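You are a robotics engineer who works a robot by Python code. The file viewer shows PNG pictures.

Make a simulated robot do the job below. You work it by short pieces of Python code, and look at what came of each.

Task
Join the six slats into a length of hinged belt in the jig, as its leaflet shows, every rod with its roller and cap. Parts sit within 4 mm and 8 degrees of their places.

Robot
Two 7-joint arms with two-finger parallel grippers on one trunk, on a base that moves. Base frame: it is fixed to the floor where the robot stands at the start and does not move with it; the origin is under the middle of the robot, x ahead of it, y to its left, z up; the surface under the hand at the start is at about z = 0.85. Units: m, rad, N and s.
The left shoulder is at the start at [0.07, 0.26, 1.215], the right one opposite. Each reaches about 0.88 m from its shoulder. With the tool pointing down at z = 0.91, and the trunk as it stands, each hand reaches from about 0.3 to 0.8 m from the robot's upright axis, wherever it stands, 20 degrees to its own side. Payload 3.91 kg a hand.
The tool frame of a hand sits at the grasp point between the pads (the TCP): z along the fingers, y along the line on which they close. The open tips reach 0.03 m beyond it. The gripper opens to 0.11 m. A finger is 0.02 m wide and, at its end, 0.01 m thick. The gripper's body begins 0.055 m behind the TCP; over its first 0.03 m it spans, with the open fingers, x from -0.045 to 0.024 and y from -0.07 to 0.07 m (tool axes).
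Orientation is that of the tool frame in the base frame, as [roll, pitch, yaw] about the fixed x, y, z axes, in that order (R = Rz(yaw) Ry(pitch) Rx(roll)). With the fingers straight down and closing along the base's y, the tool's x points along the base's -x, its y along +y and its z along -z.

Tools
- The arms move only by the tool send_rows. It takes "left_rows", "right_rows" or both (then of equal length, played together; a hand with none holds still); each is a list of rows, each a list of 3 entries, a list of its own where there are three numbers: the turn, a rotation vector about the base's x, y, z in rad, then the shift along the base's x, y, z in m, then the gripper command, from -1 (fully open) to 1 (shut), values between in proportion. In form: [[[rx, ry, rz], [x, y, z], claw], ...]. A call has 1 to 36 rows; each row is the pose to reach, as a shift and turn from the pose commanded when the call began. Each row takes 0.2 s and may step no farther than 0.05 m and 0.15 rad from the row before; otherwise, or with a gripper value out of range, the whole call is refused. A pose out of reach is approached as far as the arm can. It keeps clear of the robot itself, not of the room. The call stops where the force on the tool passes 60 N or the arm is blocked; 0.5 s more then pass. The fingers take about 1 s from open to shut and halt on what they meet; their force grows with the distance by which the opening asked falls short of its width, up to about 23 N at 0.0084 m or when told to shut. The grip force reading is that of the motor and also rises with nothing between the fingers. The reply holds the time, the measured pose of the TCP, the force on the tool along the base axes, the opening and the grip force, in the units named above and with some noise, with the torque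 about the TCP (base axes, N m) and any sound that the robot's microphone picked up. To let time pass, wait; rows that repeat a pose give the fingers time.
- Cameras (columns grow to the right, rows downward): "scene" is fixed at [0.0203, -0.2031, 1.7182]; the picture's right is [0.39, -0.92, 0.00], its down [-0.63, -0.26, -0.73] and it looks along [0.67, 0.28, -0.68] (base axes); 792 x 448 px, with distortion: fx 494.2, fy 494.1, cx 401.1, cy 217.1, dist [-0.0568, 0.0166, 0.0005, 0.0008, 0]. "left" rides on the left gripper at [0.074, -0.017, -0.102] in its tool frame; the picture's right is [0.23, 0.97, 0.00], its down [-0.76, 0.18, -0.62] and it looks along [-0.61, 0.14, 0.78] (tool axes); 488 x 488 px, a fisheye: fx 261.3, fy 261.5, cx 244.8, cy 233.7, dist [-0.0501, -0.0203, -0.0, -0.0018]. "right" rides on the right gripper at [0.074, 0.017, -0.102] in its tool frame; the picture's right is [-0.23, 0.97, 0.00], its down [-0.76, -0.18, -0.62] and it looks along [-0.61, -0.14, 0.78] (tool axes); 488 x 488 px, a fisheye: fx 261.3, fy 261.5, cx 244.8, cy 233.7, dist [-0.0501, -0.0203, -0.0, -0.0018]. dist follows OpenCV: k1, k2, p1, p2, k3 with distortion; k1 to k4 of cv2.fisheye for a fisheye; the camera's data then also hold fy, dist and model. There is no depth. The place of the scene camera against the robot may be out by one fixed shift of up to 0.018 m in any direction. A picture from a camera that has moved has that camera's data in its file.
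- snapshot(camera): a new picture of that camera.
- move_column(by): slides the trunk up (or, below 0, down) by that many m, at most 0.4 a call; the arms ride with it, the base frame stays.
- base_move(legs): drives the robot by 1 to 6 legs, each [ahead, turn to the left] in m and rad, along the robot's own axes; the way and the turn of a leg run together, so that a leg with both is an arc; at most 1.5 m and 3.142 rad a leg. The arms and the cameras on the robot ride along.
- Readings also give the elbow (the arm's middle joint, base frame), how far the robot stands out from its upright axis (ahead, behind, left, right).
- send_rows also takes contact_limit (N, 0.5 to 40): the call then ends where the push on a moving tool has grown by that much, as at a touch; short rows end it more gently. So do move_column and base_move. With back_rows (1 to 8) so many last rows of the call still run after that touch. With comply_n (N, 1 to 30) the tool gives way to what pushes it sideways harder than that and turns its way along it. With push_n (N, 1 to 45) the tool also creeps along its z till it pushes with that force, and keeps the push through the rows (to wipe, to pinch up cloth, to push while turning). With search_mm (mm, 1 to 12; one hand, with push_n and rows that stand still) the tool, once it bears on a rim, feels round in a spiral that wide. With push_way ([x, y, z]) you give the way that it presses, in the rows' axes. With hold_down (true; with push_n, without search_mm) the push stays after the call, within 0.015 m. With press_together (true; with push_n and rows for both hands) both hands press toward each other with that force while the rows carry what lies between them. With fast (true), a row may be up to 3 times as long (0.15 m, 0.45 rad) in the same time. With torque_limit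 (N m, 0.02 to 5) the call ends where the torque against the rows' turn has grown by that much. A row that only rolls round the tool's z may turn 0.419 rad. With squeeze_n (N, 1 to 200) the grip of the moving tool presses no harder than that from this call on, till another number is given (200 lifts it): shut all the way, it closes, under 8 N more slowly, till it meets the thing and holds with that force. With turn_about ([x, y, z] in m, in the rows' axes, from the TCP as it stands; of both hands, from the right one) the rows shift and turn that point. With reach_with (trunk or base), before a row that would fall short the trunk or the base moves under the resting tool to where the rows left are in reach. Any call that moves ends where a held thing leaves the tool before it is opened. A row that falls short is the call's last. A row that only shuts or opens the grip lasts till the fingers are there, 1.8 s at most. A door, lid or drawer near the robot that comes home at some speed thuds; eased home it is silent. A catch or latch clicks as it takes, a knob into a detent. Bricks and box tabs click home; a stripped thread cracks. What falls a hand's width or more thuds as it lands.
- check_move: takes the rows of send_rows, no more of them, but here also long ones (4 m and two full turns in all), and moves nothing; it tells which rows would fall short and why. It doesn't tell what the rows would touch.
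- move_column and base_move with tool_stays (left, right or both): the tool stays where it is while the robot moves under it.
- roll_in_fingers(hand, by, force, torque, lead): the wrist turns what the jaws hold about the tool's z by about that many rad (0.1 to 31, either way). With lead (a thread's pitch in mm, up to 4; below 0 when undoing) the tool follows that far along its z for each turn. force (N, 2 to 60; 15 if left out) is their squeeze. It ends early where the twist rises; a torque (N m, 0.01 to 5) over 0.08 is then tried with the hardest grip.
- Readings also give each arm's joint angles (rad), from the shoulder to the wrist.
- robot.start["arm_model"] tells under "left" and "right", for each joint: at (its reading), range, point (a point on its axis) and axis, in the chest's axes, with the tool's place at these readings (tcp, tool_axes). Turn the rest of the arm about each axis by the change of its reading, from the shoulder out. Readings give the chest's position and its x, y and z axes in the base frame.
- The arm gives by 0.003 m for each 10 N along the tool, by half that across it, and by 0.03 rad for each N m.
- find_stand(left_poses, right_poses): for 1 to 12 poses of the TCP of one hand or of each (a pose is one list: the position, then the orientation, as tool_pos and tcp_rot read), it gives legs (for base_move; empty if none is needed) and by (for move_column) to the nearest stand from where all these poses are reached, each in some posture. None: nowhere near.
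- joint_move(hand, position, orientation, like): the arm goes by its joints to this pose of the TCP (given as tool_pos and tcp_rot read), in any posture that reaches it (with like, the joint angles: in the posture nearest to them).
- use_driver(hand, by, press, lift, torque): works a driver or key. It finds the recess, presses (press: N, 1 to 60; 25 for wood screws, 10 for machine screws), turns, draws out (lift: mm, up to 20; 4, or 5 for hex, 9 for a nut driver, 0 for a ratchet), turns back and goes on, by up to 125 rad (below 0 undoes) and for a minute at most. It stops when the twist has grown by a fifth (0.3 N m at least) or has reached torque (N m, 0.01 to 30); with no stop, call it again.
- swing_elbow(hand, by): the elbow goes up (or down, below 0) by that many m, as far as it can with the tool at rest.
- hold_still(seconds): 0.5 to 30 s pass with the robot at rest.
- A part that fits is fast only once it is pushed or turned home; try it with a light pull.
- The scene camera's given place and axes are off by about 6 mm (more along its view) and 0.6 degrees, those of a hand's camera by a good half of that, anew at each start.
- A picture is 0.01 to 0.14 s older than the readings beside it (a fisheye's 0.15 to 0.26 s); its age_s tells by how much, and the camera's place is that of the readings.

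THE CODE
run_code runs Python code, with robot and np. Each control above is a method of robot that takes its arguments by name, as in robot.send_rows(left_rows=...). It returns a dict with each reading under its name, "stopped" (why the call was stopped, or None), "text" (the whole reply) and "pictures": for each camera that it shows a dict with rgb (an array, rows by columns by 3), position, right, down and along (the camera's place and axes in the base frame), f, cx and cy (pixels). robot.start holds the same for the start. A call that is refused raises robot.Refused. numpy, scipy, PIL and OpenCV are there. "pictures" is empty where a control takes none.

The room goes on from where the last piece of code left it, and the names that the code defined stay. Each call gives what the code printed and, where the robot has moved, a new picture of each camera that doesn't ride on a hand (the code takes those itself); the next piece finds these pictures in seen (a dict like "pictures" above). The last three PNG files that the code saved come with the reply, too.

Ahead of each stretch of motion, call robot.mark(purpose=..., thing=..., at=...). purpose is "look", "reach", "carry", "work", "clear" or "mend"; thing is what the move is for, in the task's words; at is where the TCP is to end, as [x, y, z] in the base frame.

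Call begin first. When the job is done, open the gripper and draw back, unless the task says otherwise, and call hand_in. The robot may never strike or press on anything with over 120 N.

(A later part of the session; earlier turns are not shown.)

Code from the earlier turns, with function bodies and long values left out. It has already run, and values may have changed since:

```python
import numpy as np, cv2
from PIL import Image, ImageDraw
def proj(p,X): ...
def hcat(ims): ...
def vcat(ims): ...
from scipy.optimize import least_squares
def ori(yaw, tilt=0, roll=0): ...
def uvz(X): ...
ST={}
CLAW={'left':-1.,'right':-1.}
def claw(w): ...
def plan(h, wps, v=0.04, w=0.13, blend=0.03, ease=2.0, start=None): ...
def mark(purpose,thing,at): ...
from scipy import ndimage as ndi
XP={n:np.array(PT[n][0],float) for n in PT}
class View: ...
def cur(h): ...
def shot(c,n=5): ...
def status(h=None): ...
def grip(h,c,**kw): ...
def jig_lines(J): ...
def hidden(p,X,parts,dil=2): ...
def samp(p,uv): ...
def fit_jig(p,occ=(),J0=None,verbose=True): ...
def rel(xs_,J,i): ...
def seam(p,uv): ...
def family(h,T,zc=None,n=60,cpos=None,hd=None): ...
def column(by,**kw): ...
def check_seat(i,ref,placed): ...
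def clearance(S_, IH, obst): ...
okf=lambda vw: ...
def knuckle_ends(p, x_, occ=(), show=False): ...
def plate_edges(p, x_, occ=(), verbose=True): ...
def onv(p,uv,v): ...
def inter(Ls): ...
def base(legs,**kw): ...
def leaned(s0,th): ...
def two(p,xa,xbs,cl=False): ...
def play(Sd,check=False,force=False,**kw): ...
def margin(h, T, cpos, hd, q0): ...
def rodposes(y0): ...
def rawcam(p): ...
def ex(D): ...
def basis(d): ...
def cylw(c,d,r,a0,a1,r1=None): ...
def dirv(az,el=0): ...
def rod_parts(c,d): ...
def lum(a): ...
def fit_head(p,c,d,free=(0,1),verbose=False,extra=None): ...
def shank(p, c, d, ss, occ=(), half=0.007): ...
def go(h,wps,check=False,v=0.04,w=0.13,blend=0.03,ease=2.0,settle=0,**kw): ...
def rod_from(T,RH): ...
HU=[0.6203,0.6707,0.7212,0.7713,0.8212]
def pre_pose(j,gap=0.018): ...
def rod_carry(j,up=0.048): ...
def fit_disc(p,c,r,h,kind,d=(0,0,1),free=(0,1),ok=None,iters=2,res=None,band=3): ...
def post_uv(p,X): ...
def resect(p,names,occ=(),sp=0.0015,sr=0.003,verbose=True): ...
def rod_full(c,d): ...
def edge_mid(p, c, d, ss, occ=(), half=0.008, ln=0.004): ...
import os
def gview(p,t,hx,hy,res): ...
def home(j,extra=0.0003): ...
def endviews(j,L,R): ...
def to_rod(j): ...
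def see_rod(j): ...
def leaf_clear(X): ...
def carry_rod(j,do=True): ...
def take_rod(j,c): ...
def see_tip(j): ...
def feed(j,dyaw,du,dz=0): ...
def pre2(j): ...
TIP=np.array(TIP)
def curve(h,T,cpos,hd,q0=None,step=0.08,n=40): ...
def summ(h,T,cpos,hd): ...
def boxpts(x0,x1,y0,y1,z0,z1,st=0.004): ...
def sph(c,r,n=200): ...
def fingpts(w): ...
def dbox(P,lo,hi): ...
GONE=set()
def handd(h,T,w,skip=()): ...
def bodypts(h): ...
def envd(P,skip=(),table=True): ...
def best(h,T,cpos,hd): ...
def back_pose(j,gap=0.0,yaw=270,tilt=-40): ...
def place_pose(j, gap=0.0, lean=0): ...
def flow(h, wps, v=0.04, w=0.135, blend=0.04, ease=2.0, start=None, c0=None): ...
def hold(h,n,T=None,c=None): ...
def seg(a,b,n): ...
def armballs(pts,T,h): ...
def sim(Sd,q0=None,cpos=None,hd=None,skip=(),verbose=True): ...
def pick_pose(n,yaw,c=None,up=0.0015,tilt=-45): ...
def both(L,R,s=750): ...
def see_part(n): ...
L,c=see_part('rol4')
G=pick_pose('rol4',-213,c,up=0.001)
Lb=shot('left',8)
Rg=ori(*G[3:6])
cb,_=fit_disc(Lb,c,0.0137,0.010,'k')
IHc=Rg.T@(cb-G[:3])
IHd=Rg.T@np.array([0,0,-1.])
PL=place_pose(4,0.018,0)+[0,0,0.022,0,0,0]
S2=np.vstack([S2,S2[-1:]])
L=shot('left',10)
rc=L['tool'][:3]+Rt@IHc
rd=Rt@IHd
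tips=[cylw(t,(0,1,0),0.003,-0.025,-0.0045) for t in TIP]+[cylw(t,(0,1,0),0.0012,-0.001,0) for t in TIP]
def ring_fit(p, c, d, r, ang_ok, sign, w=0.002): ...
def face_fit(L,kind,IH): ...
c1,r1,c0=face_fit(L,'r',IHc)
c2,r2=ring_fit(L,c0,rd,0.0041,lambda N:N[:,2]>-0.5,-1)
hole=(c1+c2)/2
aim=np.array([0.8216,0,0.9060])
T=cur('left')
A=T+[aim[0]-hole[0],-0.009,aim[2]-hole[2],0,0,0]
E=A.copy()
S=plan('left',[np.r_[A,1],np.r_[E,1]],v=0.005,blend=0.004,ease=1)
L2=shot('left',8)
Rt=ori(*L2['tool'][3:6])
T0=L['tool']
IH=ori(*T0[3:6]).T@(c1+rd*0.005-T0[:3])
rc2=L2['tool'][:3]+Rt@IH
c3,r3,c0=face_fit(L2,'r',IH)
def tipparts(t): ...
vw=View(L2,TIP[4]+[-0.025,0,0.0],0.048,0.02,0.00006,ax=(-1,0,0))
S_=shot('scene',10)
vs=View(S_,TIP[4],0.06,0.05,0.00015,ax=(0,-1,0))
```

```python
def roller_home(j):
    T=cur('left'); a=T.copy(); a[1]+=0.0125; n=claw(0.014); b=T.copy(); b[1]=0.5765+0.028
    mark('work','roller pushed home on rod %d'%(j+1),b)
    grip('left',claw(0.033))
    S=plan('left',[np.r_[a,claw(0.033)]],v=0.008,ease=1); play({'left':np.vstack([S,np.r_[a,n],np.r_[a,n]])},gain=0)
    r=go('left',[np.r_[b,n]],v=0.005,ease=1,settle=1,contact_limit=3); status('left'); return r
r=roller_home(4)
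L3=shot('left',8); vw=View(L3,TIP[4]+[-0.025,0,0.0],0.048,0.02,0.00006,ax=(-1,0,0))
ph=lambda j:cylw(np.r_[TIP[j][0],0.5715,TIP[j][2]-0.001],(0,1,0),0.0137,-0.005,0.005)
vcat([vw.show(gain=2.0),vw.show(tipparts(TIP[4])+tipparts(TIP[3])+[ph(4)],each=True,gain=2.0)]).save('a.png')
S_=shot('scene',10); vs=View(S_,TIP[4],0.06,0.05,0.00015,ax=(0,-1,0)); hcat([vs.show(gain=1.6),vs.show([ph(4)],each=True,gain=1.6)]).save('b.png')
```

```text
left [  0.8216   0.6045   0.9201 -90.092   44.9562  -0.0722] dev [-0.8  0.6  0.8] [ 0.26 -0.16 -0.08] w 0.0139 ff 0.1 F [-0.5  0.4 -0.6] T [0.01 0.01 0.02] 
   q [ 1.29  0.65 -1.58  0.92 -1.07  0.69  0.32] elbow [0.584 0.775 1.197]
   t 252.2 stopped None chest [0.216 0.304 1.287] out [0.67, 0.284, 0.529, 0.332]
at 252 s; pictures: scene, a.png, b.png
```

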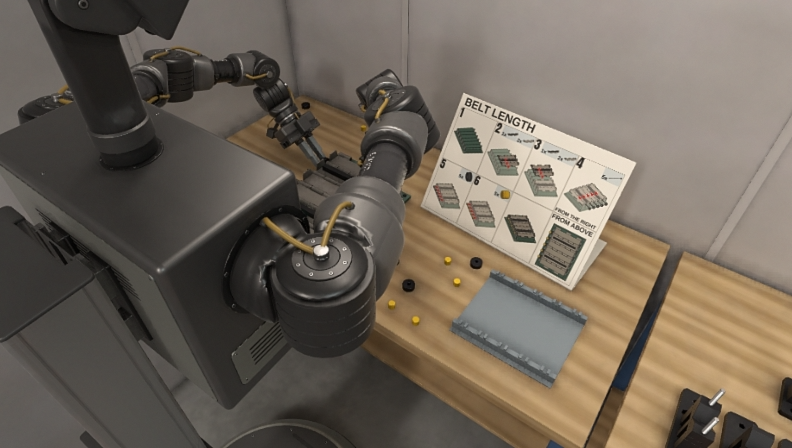

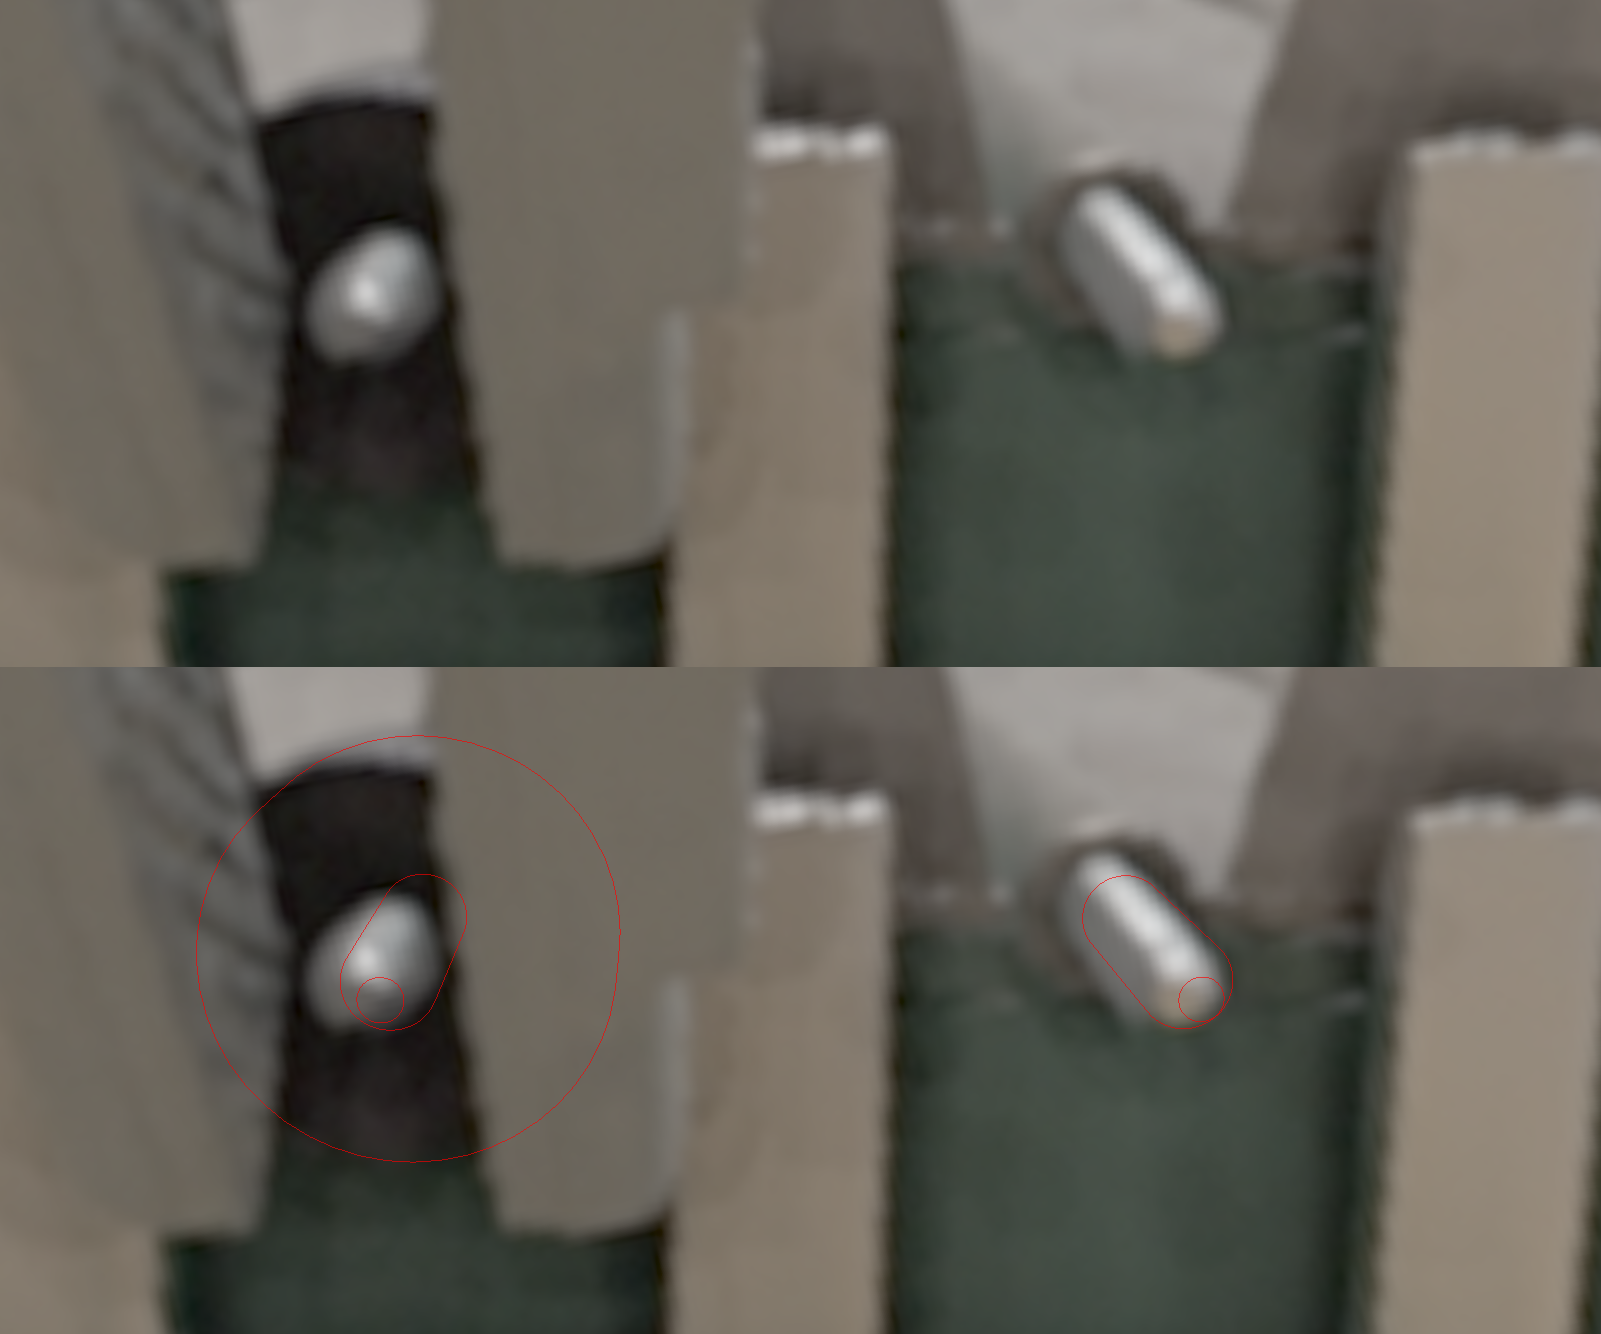

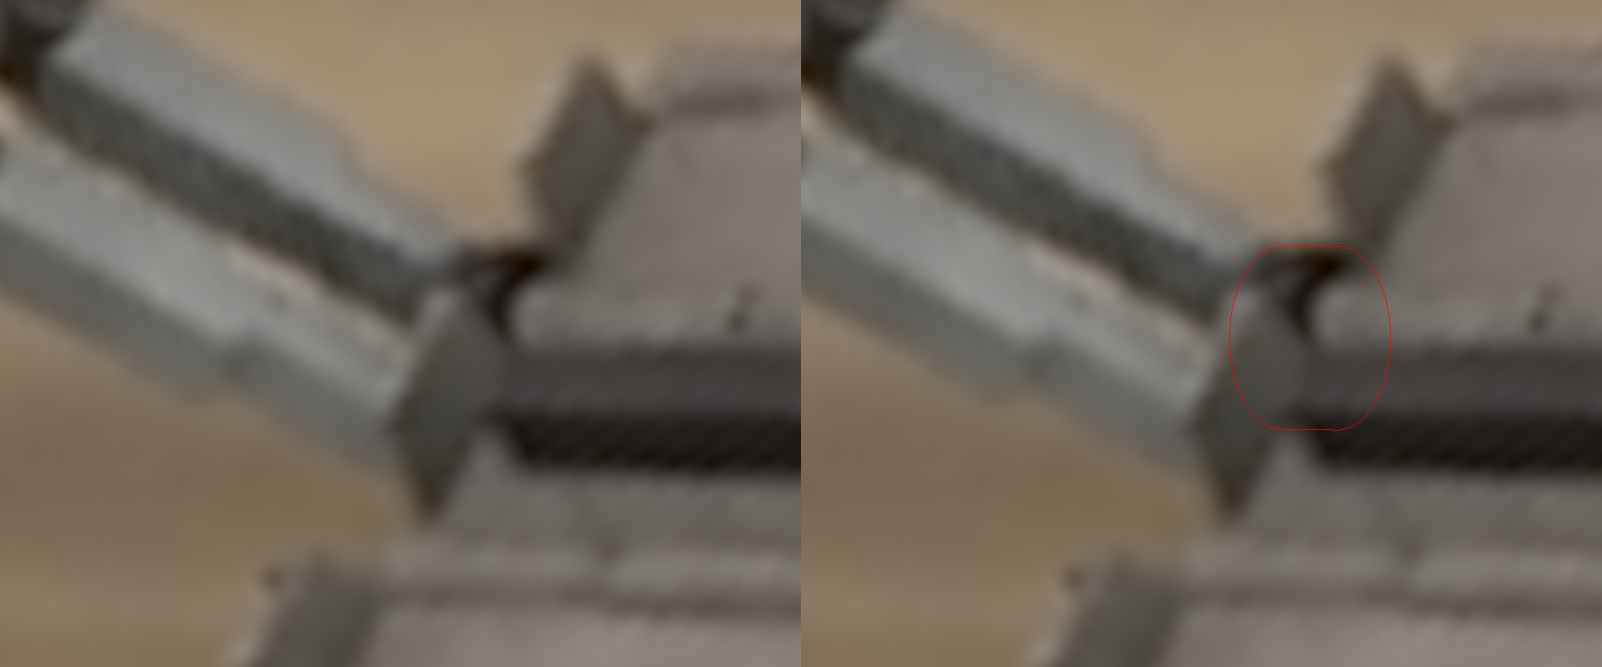

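```python
CB=claw(0.004)
def leave_left(n,yaw,up=0.04,zmid=1.0):
    T=cur('left'); o=claw(0.042 if n[0]=='r' else 0.028); PP=pick_pose(n,yaw)+[0,0,up,0,0,0]; c=CLAW['left']
    a=T[:3]+[0,0.022,0.012]
    if PP[1]<0.4: w=[(*a,0.0,c,0.02),(a[0]*0.8+PP[0]*0.2,0.61,zmid-0.005,0.15,c),(a[0]*0.2+PP[0]*0.8,min(PP[1]+0.08,0.34),zmid+0.005,0.85,o),(PP,o,0.03)]
    else: w=[(*a,0.0,c,0.02),((a[0]+PP[0])/2,(a[1]+PP[1])/2+0.03,0.98,0.55,o),(PP,o,0.03)]
    S=flow('left',w,blend=0.06); return np.vstack([S,S[-1:]])
def park_right(P):
    T=cur('right'); return flow('right',[(T[0],T[1]-0.03,T[2]+0.012,0.03,CLAW['right'],0.025),(np.array(P,float),CB)],blend=0.03)
def carry_left(j,lean,start=None,up=0.024,gap=0.018,zmid=1.0):
    G=cur('left') if start is None else start; PL=place_pose(j,gap,lean)+[0,0,up,0,0,0]
    if G[1]<0.4: w=[(G[0],G[1],0.93,0.0,1,0.025),(G[0]*0.8+PL[0]*0.2,G[1]+0.03,zmid,0.15,1),(G[0]*0.1+PL[0]*0.9,0.625,zmid+0.005,0.87,1),(PL,1,0.025)]
    else: w=[(G[0],G[1],0.92,0.02,1,0.025),((G[0]+PL[0])/2,(G[1]+PL[1])/2+0.02,0.975,0.55,1),(PL,1,0.025)]
    S=flow('left',w,blend=0.06,start=G,c0=1); return np.vstack([S,S[-1:]])
def back_right(j,yaw=262,gap=0.001,start=None,wait=0):
    T=cur('right') if start is None else np.array(start,float); E=back_pose(j,gap,yaw); a=E[:3]+[0,-0.022,0.004]
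    S=flow('right',[(*a,1.0,CB),(E,CB,0.008)],blend=0.012,start=T,c0=CLAW['right'] if start is None else CB)
    return np.vstack([hold('right',wait,T,S[0,6]),S]) if wait else S
PARK1=[0.65,0.07,0.965,262,-40,0]
SL=leave_left('rol1',-199); SR=park_right(PARK1)
q=sim({'left':SL,'right':SR},skip=('rol1',)); print(play({'left':SL,'right':SR},check=True)['text'],len(SR))
G=pick_pose('rol1',-199); SL2=carry_left(0,-30,G); SR2=back_right(0,start=PARK1,wait=10)
q=sim({'left':SL2,'right':SR2},q0=q,skip=('rol1',)); print(len(SL2),len(SR2))
S3=np.array([np.r_[place_pose(0,g,-30),claw(0.033)] for g in(0.01,0,-0.015)]); sim({'left':S3,'right':SR2[-1:]},q0=q,skip=('tips',));
```

```text
left err 0.0001@20 margin 0.10 j5@16 ev 0.826@4 body 28 belt@19 fing -11 tips@0 arm 71 #6@4 q [ 1.43 -0.2  -2.04  1.87 -1.35 -1.03  0.24]
right err 0.0002@3 margin 0.12 j2@0 ev 0.183@0 body 49 leaflet@0 fing 7 belt@0 arm 111 #13@0 q [ 1.33  1.12 -1.71  2.1  -0.69  0.06 -2.09]
   rows 22 arms apart 96@20
every row is in reach 11
left err 0.0002@0 margin 0.10 j5@2 ev 0.872@21 body 19 belt@0 fing 14 tips@22 arm 25 #6@21 q [ 1.36  0.99 -1.8   1.54 -1.09  0.8   0.77]
right err 0.0001@10 margin 0.34 j4@13 ev -0.076@20 body 62 belt@20 fing -1 belt@20 arm 148 #13@20 q [ 1.21  0.43 -1.73  2.05 -0.67 -0.46 -1.7 ]
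   rows 25 arms apart 95@1
25 21
left err 0.0002@1 margin 0.42 j5@0 ev 0.862@0 body 35 tips@2 fing 2 belt@2 arm 35 #6@0 q [ 1.29  0.94 -1.77  1.56 -1.02  0.74  0.84]
right err 0.0000@0 margin 0.46 j4@0 ev -0.076@0 body 62 belt@0 fing -1 belt@0 arm 148 #13@0 q [ 1.21  0.43 -1.73  2.05 -0.67 -0.46 -1.7 ]
   rows 3 arms apart 198@2
at 252 s; pictures: scene
```

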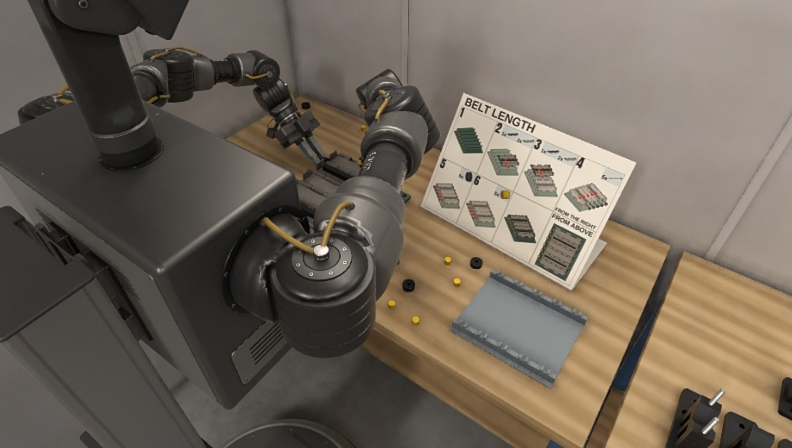

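```python
mark('reach','roller',pick_pose('rol1',-199))
r=play({'left':SL,'right':SR}); status()
L,c=see_part('rol1')
```

```text
left [   0.6686    0.2519    0.9193 -199.0401  -44.8808    0.1395] dev [-0.9  0.5 -0.4] [-0.08  0.24  0.28] w 0.0414 ff 0.0 F [-0.3 -0.4 -0.7] T [ 0.02  0.04 -0.02] 
   q [ 1.5  -0.24 -2.12  1.89 -1.29 -0.99  0.3 ] elbow [0.638 0.457 1.242]
right [  0.6501   0.0701   0.965  261.9274 -39.9628  -0.1387] dev [ 0.2  0.2 -0.1] [-0.15  0.07 -0.28] w 0.0049 ff 0.1 F [-1.1 -0.2  0.2] T [0.01 0.   0.  ] 
   q [ 1.36  1.11 -1.74  2.11 -0.69  0.07 -2.06] elbow [ 0.489 -0.275  1.233]
   t 256.9 stopped None chest [0.216 0.303 1.282] out [0.501, 0.284, 0.329, 0.658]
rol1 [0.6841 0.2454 0.855 ] d [ 1.4 -1.5  0.2]
at 257 s; pictures: scene, a.png
```

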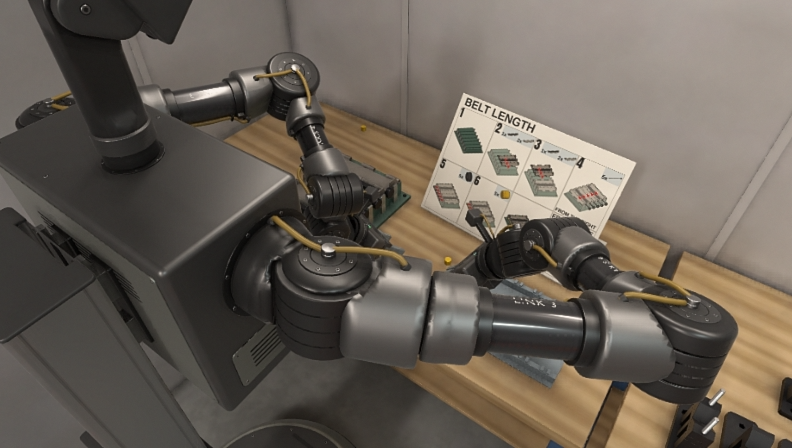

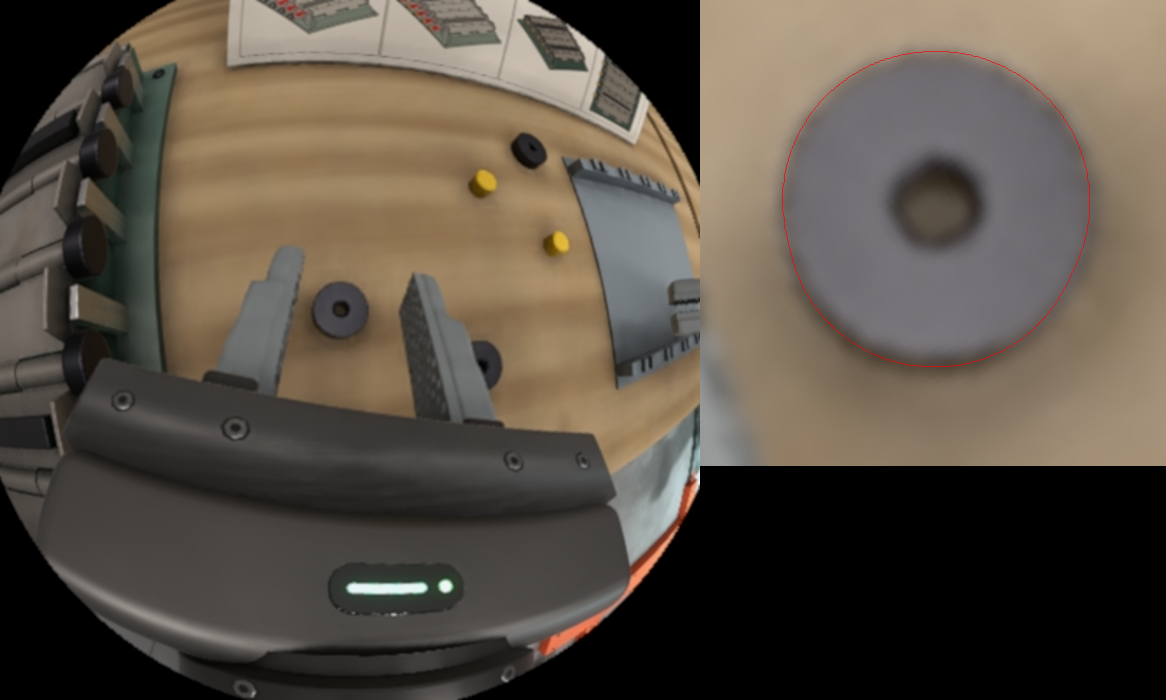

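```python
def take(n,yaw,c,up=0.001):
    G=pick_pose(n,yaw,c,up=up); k=n[0]=='r'
    r=go('left',[np.r_[G,CLAW['left']]],v=0.016,ease=2); assert not r['stopped']
    F=uvz(ST['left_contact_force']); grip('left',1); w=ST['left_grip_width']; print('F before',np.round(F,1),'w',w,ST['left_finger_force'],np.round(uvz(ST['left_contact_force']),1))
    assert (0.0255<w<0.028) if k else (0.011<w<0.015)
    GONE.add(n); return G
def see_place(j,kind,IH):
    L=shot('left',10); T=L['tool']; Rt=ori(*T[3:6]); d=Rt@IHd; c1,r1,c0=face_fit(L,kind,IH); h,rr=(0.005,0.0137) if kind=='r' else (0.0075,0.0068)
    print('face',c1,'d',np.round((c1-c0)*1e3,2),'r',round(r1,5))
    k=j+1 if j<3 else j-1
    vw=View(L,(TIP[j]+TIP[k])/2+[0,0,0.008],0.048,0.028,0.00006,ax=(-1,0,0))
    vcat([vw.show(gain=1.9),vw.show(tipparts(TIP[j])+tipparts(TIP[k])+[cylw(c1,d,rr,0,0.0001)],each=True,gain=1.9)]).save('a.png')
    return L,c1,vw
G=take('rol1',-199,c)
SL=carry_left(0,-30,up=0.026); SR=back_right(0,gap=0.002,wait=10); sim({'left':SL,'right':SR})
mark('carry','roller',place_pose(0,-0.015,-30))
r=play({'left':SL,'right':SR}); status()
L,c1,vw=see_place(0,'r',IH)
R=shot('right',6); hcat([View(R,[HU[0],0.356,0.906],0.04,0.04,0.0001,ax=(1,0,0)).show(gain=1.8),Image.fromarray(np.uint8(L['rgb'].clip(0,255))).resize((800,800),Image.BICUBIC)]).save('b.png')
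```

```text
F before [-0.2 -0.2 -0.5] w 0.0272 23.0 [ 0.3 -0.2  0.3]
left err 0.0001@0 margin 0.10 j5@2 ev 0.872@21 body 20 belt@0 fing 15 tips@22 arm 25 #6@21 q [ 1.36  0.99 -1.79  1.54 -1.1   0.8   0.77]
right err 0.0001@10 margin 0.34 j4@13 ev -0.076@20 body 63 belt@20 fing -0 belt@20 arm 149 #13@20 q [ 1.23  0.43 -1.75  2.05 -0.66 -0.45 -1.7 ]
   rows 25 arms apart 93@1
left [  0.6284   0.6374   0.945  -89.9097  44.8419 -29.8784] dev [-1.   0.3  0.3] [ 0.18 -0.32  0.24] w 0.0272 ff 22.9 F [-0.4  0.  -0.3] T [-0.01  0.03  0.01] 
   q [ 1.42  0.99 -1.89  1.56 -1.02  0.82  0.8 ] elbow [0.5   0.869 1.242]
right [  0.6164   0.327    0.923  261.9326 -39.9444  -0.1716] dev [-0.4 -1.6 -0.3] [-0.13  0.11 -0.34] w 0.0049 ff 0.2 F [-0.3 -4.7  1.3] T [-0.01 -0.01  0.07] 
   q [ 1.21  0.43 -1.73  2.05 -0.67 -0.46 -1.7 ] elbow [ 0.628 -0.077  1.16 ]
   t 264.4 stopped None chest [0.216 0.304 1.288] out [0.551, 0.284, 0.635, 0.454]
face [0.6221 0.6184 0.9329] d [ 0.71 -0.    0.38] r 0.01352
at 264 s; pictures: scene, a.png, b.png
```

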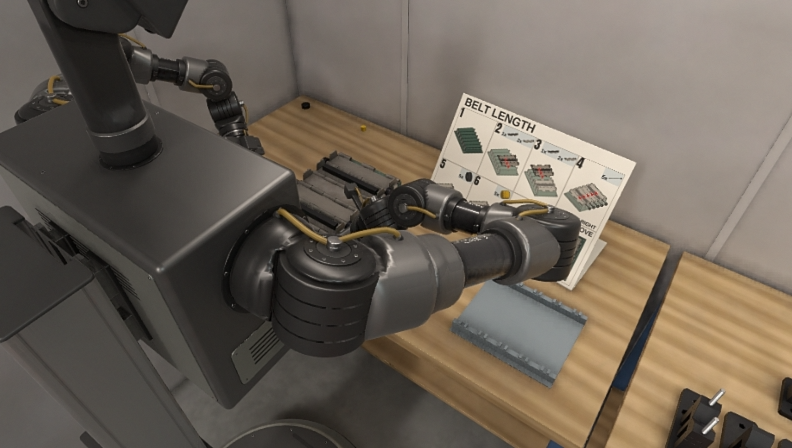

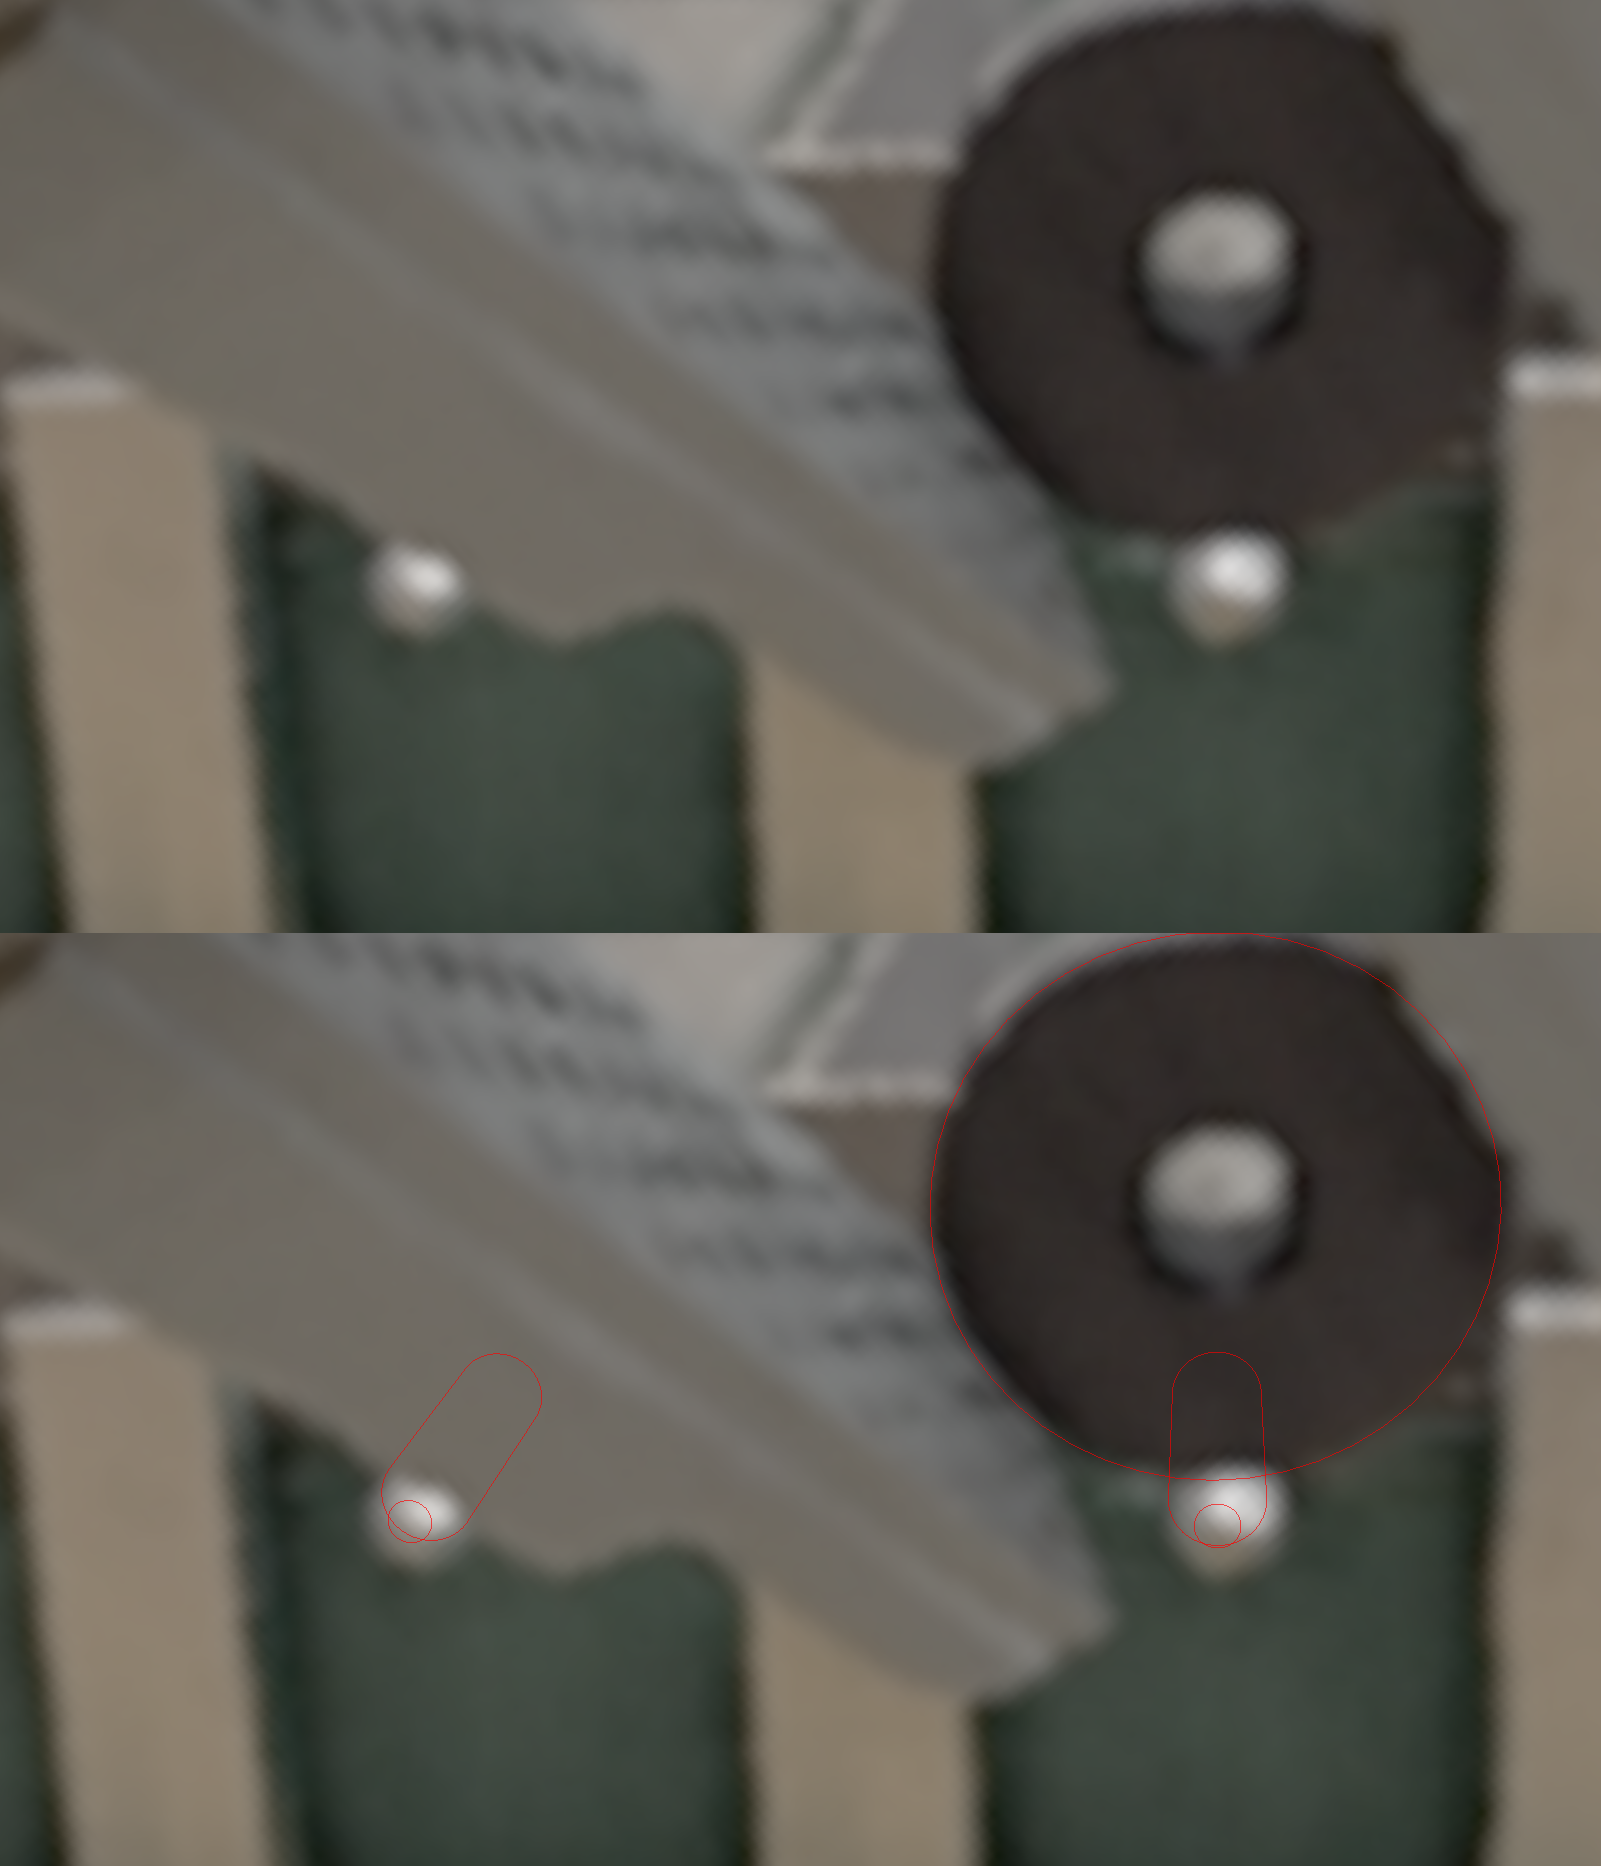

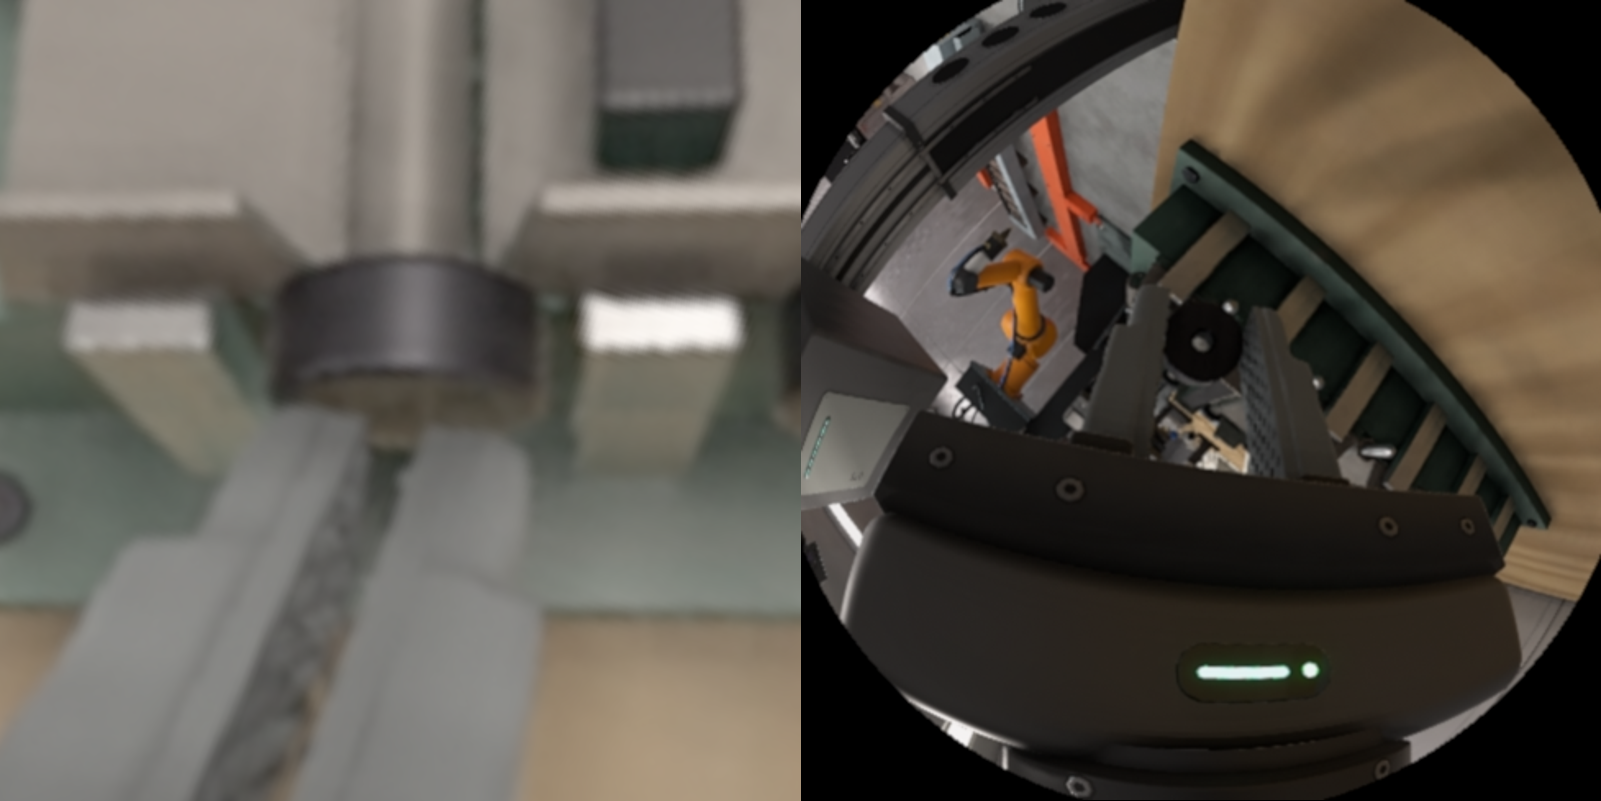

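```python
def slide_roller(j,face,aim):
    T=cur('left'); A=T+[aim[0]-face[0],-0.009,aim[1]-face[2],0,0,0]; E=A.copy(); E[1]=0.5762+0.028
    S=plan('left',[np.r_[A,1],np.r_[E,1]],v=0.005,blend=0.004,ease=1)
    mark('work','roller onto rod %d'%(j+1),E)
    r=play({'left':np.vstack([S,S[-1:]])},contact_limit=4,gain=0); status(); return r
def near_view(j,L):
    return View(L,TIP[j]+[0,0,0.002],0.026,0.02,0.00007,ax=(-1,0,0)).show(gain=2.0)
r=slide_roller(0,c1,(0.6211,0.9051)); L2=shot('left',6)
near_view(0,L2).save('a.png')
```

```text
left [  0.6274   0.6042   0.9172 -89.9097  44.8419 -29.8784] dev [-0.1 -0.6  0.7] [-0.11  0.1  -0.27] w 0.0272 ff 22.8 F [-0.4 -0.4 -1.1] T [-0.02 -0.01  0.02] 
   q [ 1.32  0.93 -1.85  1.56 -0.95  0.76  0.86] elbow [0.513 0.857 1.218]
right [  0.6164   0.327    0.923  261.9326 -39.9444  -0.1716] dev [-0.4 -1.6 -0.3] [-0.13  0.11 -0.34] w 0.0046 ff 0.1 F [-0.4 -3.6  0.9] T [-0.06  0.02  0.03] 
   q [ 1.21  0.43 -1.73  2.05 -0.67 -0.46 -1.7 ] elbow [ 0.628 -0.077  1.16 ]
   t 267.2 stopped None chest [0.216 0.304 1.288] out [0.552, 0.284, 0.622, 0.454]
at 267 s; pictures: scene, a.png
```

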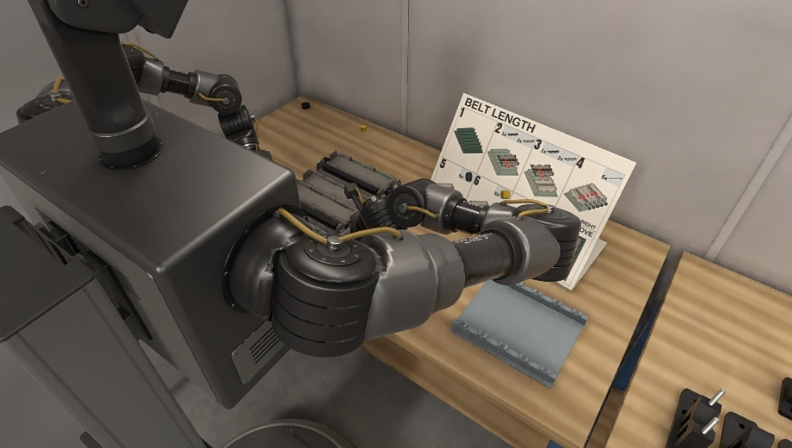

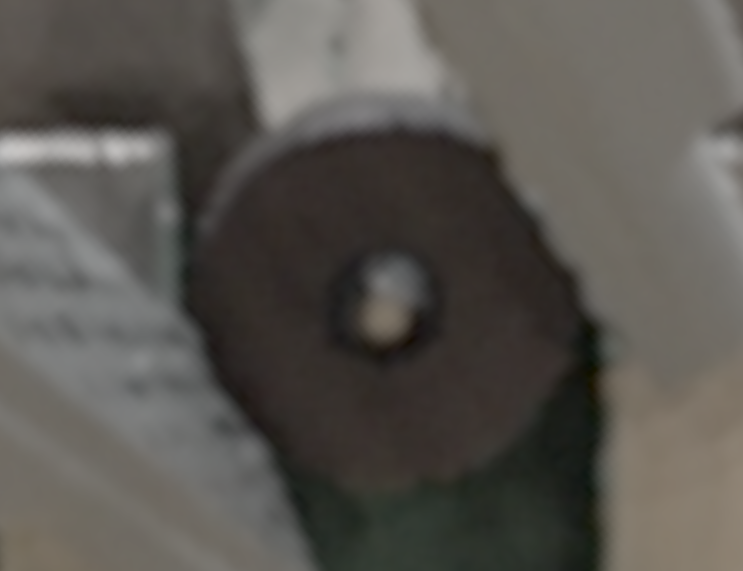

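```python
r=roller_home(0); L3=shot('left',6); near_view(0,L3).save('b.png')
PARK2=[0.64,0.01,0.965,266,-40,0]
SL=leave_left('rol2',-222); SR=park_right(PARK2)
q=sim({'left':SL,'right':SR},skip=('rol2',)); print(play({'left':SL,'right':SR},check=True)['text'],len(SR))
G=pick_pose('rol2',-222); SL2=carry_left(1,-22,G); SR2=back_right(1,yaw=270,gap=0.001,start=PARK2,wait=11)
q=sim({'left':SL2,'right':SR2},q0=q,skip=('rol2',)); print(len(SL2),len(SR2))
```

```text
left [  0.6274   0.6045   0.9172 -89.9097  44.8419 -29.8784] dev [0.5 0.8 0.8] [ 0.03  0.03 -0.3 ] w 0.014 ff 0.1 F [-0.7  1.5 -1. ] T [ 0.02 -0.01 -0.03] 
   q [ 1.32  0.94 -1.84  1.56 -0.96  0.76  0.86] elbow [0.514 0.856 1.218]
   t 270.6 stopped None chest [0.216 0.304 1.288] out [0.551, 0.284, 0.622, 0.454]
left err 0.0002@22 margin 0.25 j2@24 ev 0.868@3 body 40 tips@0 fing -11 tips@0 arm 29 #6@3 q [ 1.44 -0.16 -2.08  1.89 -0.74 -1.   -0.56]
right err 0.0002@10 margin 0.33 j4@4 ev -0.083@0 body 68 belt@0 fing 6 belt@0 arm 152 #13@0 q [ 1.36  1.23 -1.74  2.03 -0.74  0.24 -2.27]
   rows 26 arms apart 106@24
every row is in reach 11
left err 0.0001@24 margin 0.24 j5@7 ev 0.863@21 body 43 table@0 fing 15 tips@23 arm 34 #6@21 q [ 1.29  0.93 -1.62  1.4  -1.19  0.74  0.62]
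right err 0.0002@0 margin 0.44 j4@13 ev -0.069@22 body 67 belt@22 fing 0 belt@22 arm 149 #13@22 q [ 1.26  0.41 -1.71  1.82 -0.68 -0.17 -1.9 ]
   rows 26 arms apart 107@2
26 23
at 271 s; pictures: scene, b.png
```

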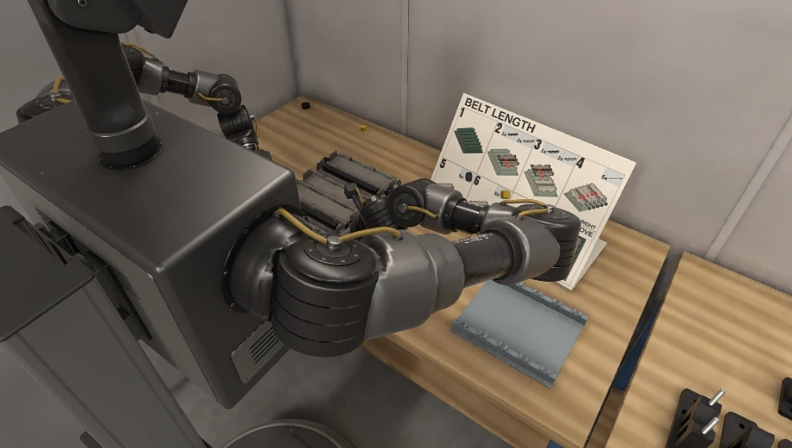

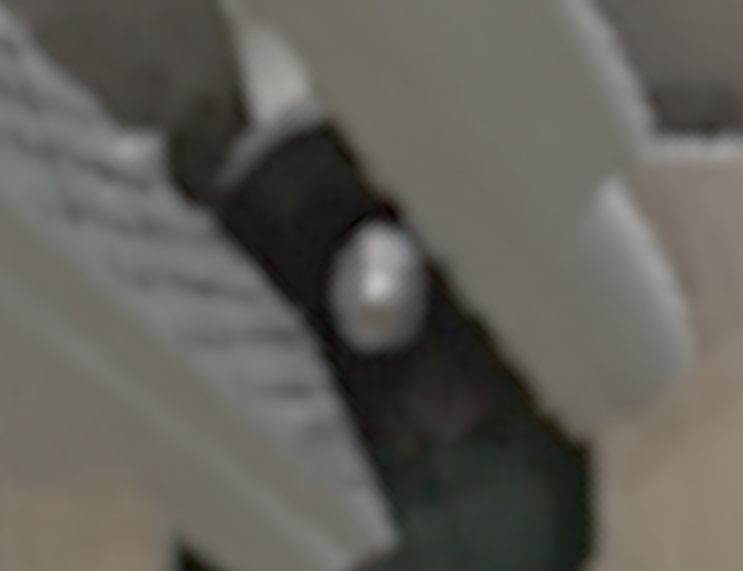

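```python
def leave_left(n,yaw,up=0.04,zmid=1.0):
    T=cur('left'); o=claw(0.042 if n[0]=='r' else 0.028); PP=pick_pose(n,yaw)+[0,0,up,0,0,0]; c=CLAW['left']
    a=T[:3]+[0,0.014,0]-0.016*ori(*T[3:6])[:,2]
    if PP[1]<0.4: w=[(*a,0.0,c,0.02),(a[0]*0.8+PP[0]*0.2,0.61,zmid-0.005,0.15,c),(a[0]*0.2+PP[0]*0.8,min(PP[1]+0.08,0.34),zmid+0.005,0.85,o),(PP,o,0.03)]
    else: w=[(*a,0.0,c,0.02),((a[0]+PP[0])/2,(a[1]+PP[1])/2+0.03,0.98,0.55,o),(PP,o,0.03)]
    S=flow('left',w,blend=0.06); return np.vstack([S,S[-1:]])
SL=leave_left('rol2',-222); sim({'left':SL,'right':SR},skip=('rol2',))
mark('reach','roller',pick_pose('rol2',-222))
r=play({'left':SL,'right':SR}); status()
L,c=see_part('rol2'); os.rename('a.png','c.png'); assert np.linalg.norm(c-XP['rol2'])<0.004
G=take('rol2',-222,c)
SL=carry_left(1,-22,up=0.026); SR=back_right(1,yaw=270,gap=0.001,wait=11); sim({'left':SL,'right':SR})
mark('carry','roller',place_pose(1,-0.015,-22))
r=play({'left':SL,'right':SR}); status()
L,c1,vw=see_place(1,'r',IH)
```

```text
left err 0.0002@22 margin 0.24 j2@24 ev 0.866@3 body 40 tips@0 fing -11 tips@0 arm 31 #6@3 q [ 1.44 -0.16 -2.09  1.89 -0.73 -1.   -0.56]
right err 0.0002@10 margin 0.33 j4@4 ev -0.083@0 body 68 belt@0 fing 6 belt@0 arm 152 #13@0 q [ 1.36  1.23 -1.74  2.03 -0.74  0.24 -2.27]
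   rows 26 arms apart 106@24
left [   0.6314    0.1852    0.9193 -221.9253  -44.8985   -0.0076] dev [-0.1 -0.5 -0.4] [ 0.15  0.2  -0.02] w 0.0411 ff 0.0 F [0.4 0.7 0.1] T [0.01 0.02 0.03] 
   q [ 1.46 -0.17 -2.1   1.89 -0.74 -0.99 -0.52] elbow [0.645 0.477 1.232]
right [  0.6401   0.0102   0.9648 265.9886 -40.0841   0.0606] dev [ 0.2  0.5 -0.4] [-0.02 -0.17  0.12] w 0.0051 ff 0.0 F [-1.  -0.6  0.2] T [-0.02 -0.    0.  ] 
   q [ 1.39  1.23 -1.78  2.04 -0.72  0.24 -2.27] elbow [ 0.451 -0.3    1.254]
   t 276.2 stopped None chest [0.216 0.304 1.287] out [0.502, 0.284, 0.326, 0.68]
rol2 [0.6424 0.1747 0.855 ] d [ 0.2 -1.1 -0.1]
F before [0.3 0.5 0. ] w 0.0263 22.7 [0.7 0.9 1.9]
left err 0.0001@24 margin 0.18 j5@7 ev 0.863@21 body 42 table@0 fing 15 tips@24 arm 34 #6@21 q [ 1.26  0.93 -1.54  1.39 -1.26  0.71  0.6 ]
right err 0.0001@11 margin 0.44 j4@13 ev -0.068@22 body 67 belt@22 fing 0 belt@22 arm 149 #13@22 q [ 1.29  0.41 -1.75  1.83 -0.66 -0.16 -1.88]
   rows 26 arms apart 106@2
left [  0.6768   0.6374   0.9462 -89.9213  44.8566 -21.9601] dev [0.2 0.2 1. ] [ 0.16 -0.29  0.08] w 0.0263 ff 22.9 F [-1.  -0.2  0. ] T [-0.02 -0.01  0.02] 
   q [ 1.32  0.94 -1.66  1.42 -1.17  0.75  0.65] elbow [0.513 0.859 1.225]
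right [  0.6705   0.3277   0.9231 269.9209 -39.8049   0.1026] dev [-0.3 -1.8 -0.1] [-0.16  0.39  0.21] w 0.0051 ff 0.2 F [ 0.1 -4.8  0. ] T [-0.12 -0.02  0.  ] 
   q [ 1.27  0.41 -1.72  1.83 -0.69 -0.18 -1.89] elbow [ 0.636 -0.072  1.177]
   t 283.8 stopped None chest [0.215 0.304 1.285] out [0.581, 0.284, 0.615, 0.446]
face [0.6718 0.6184 0.933 ] d [ 0.27 -0.    0.16] r 0.01363
at 284 s; pictures: scene, c.png, a.png
```

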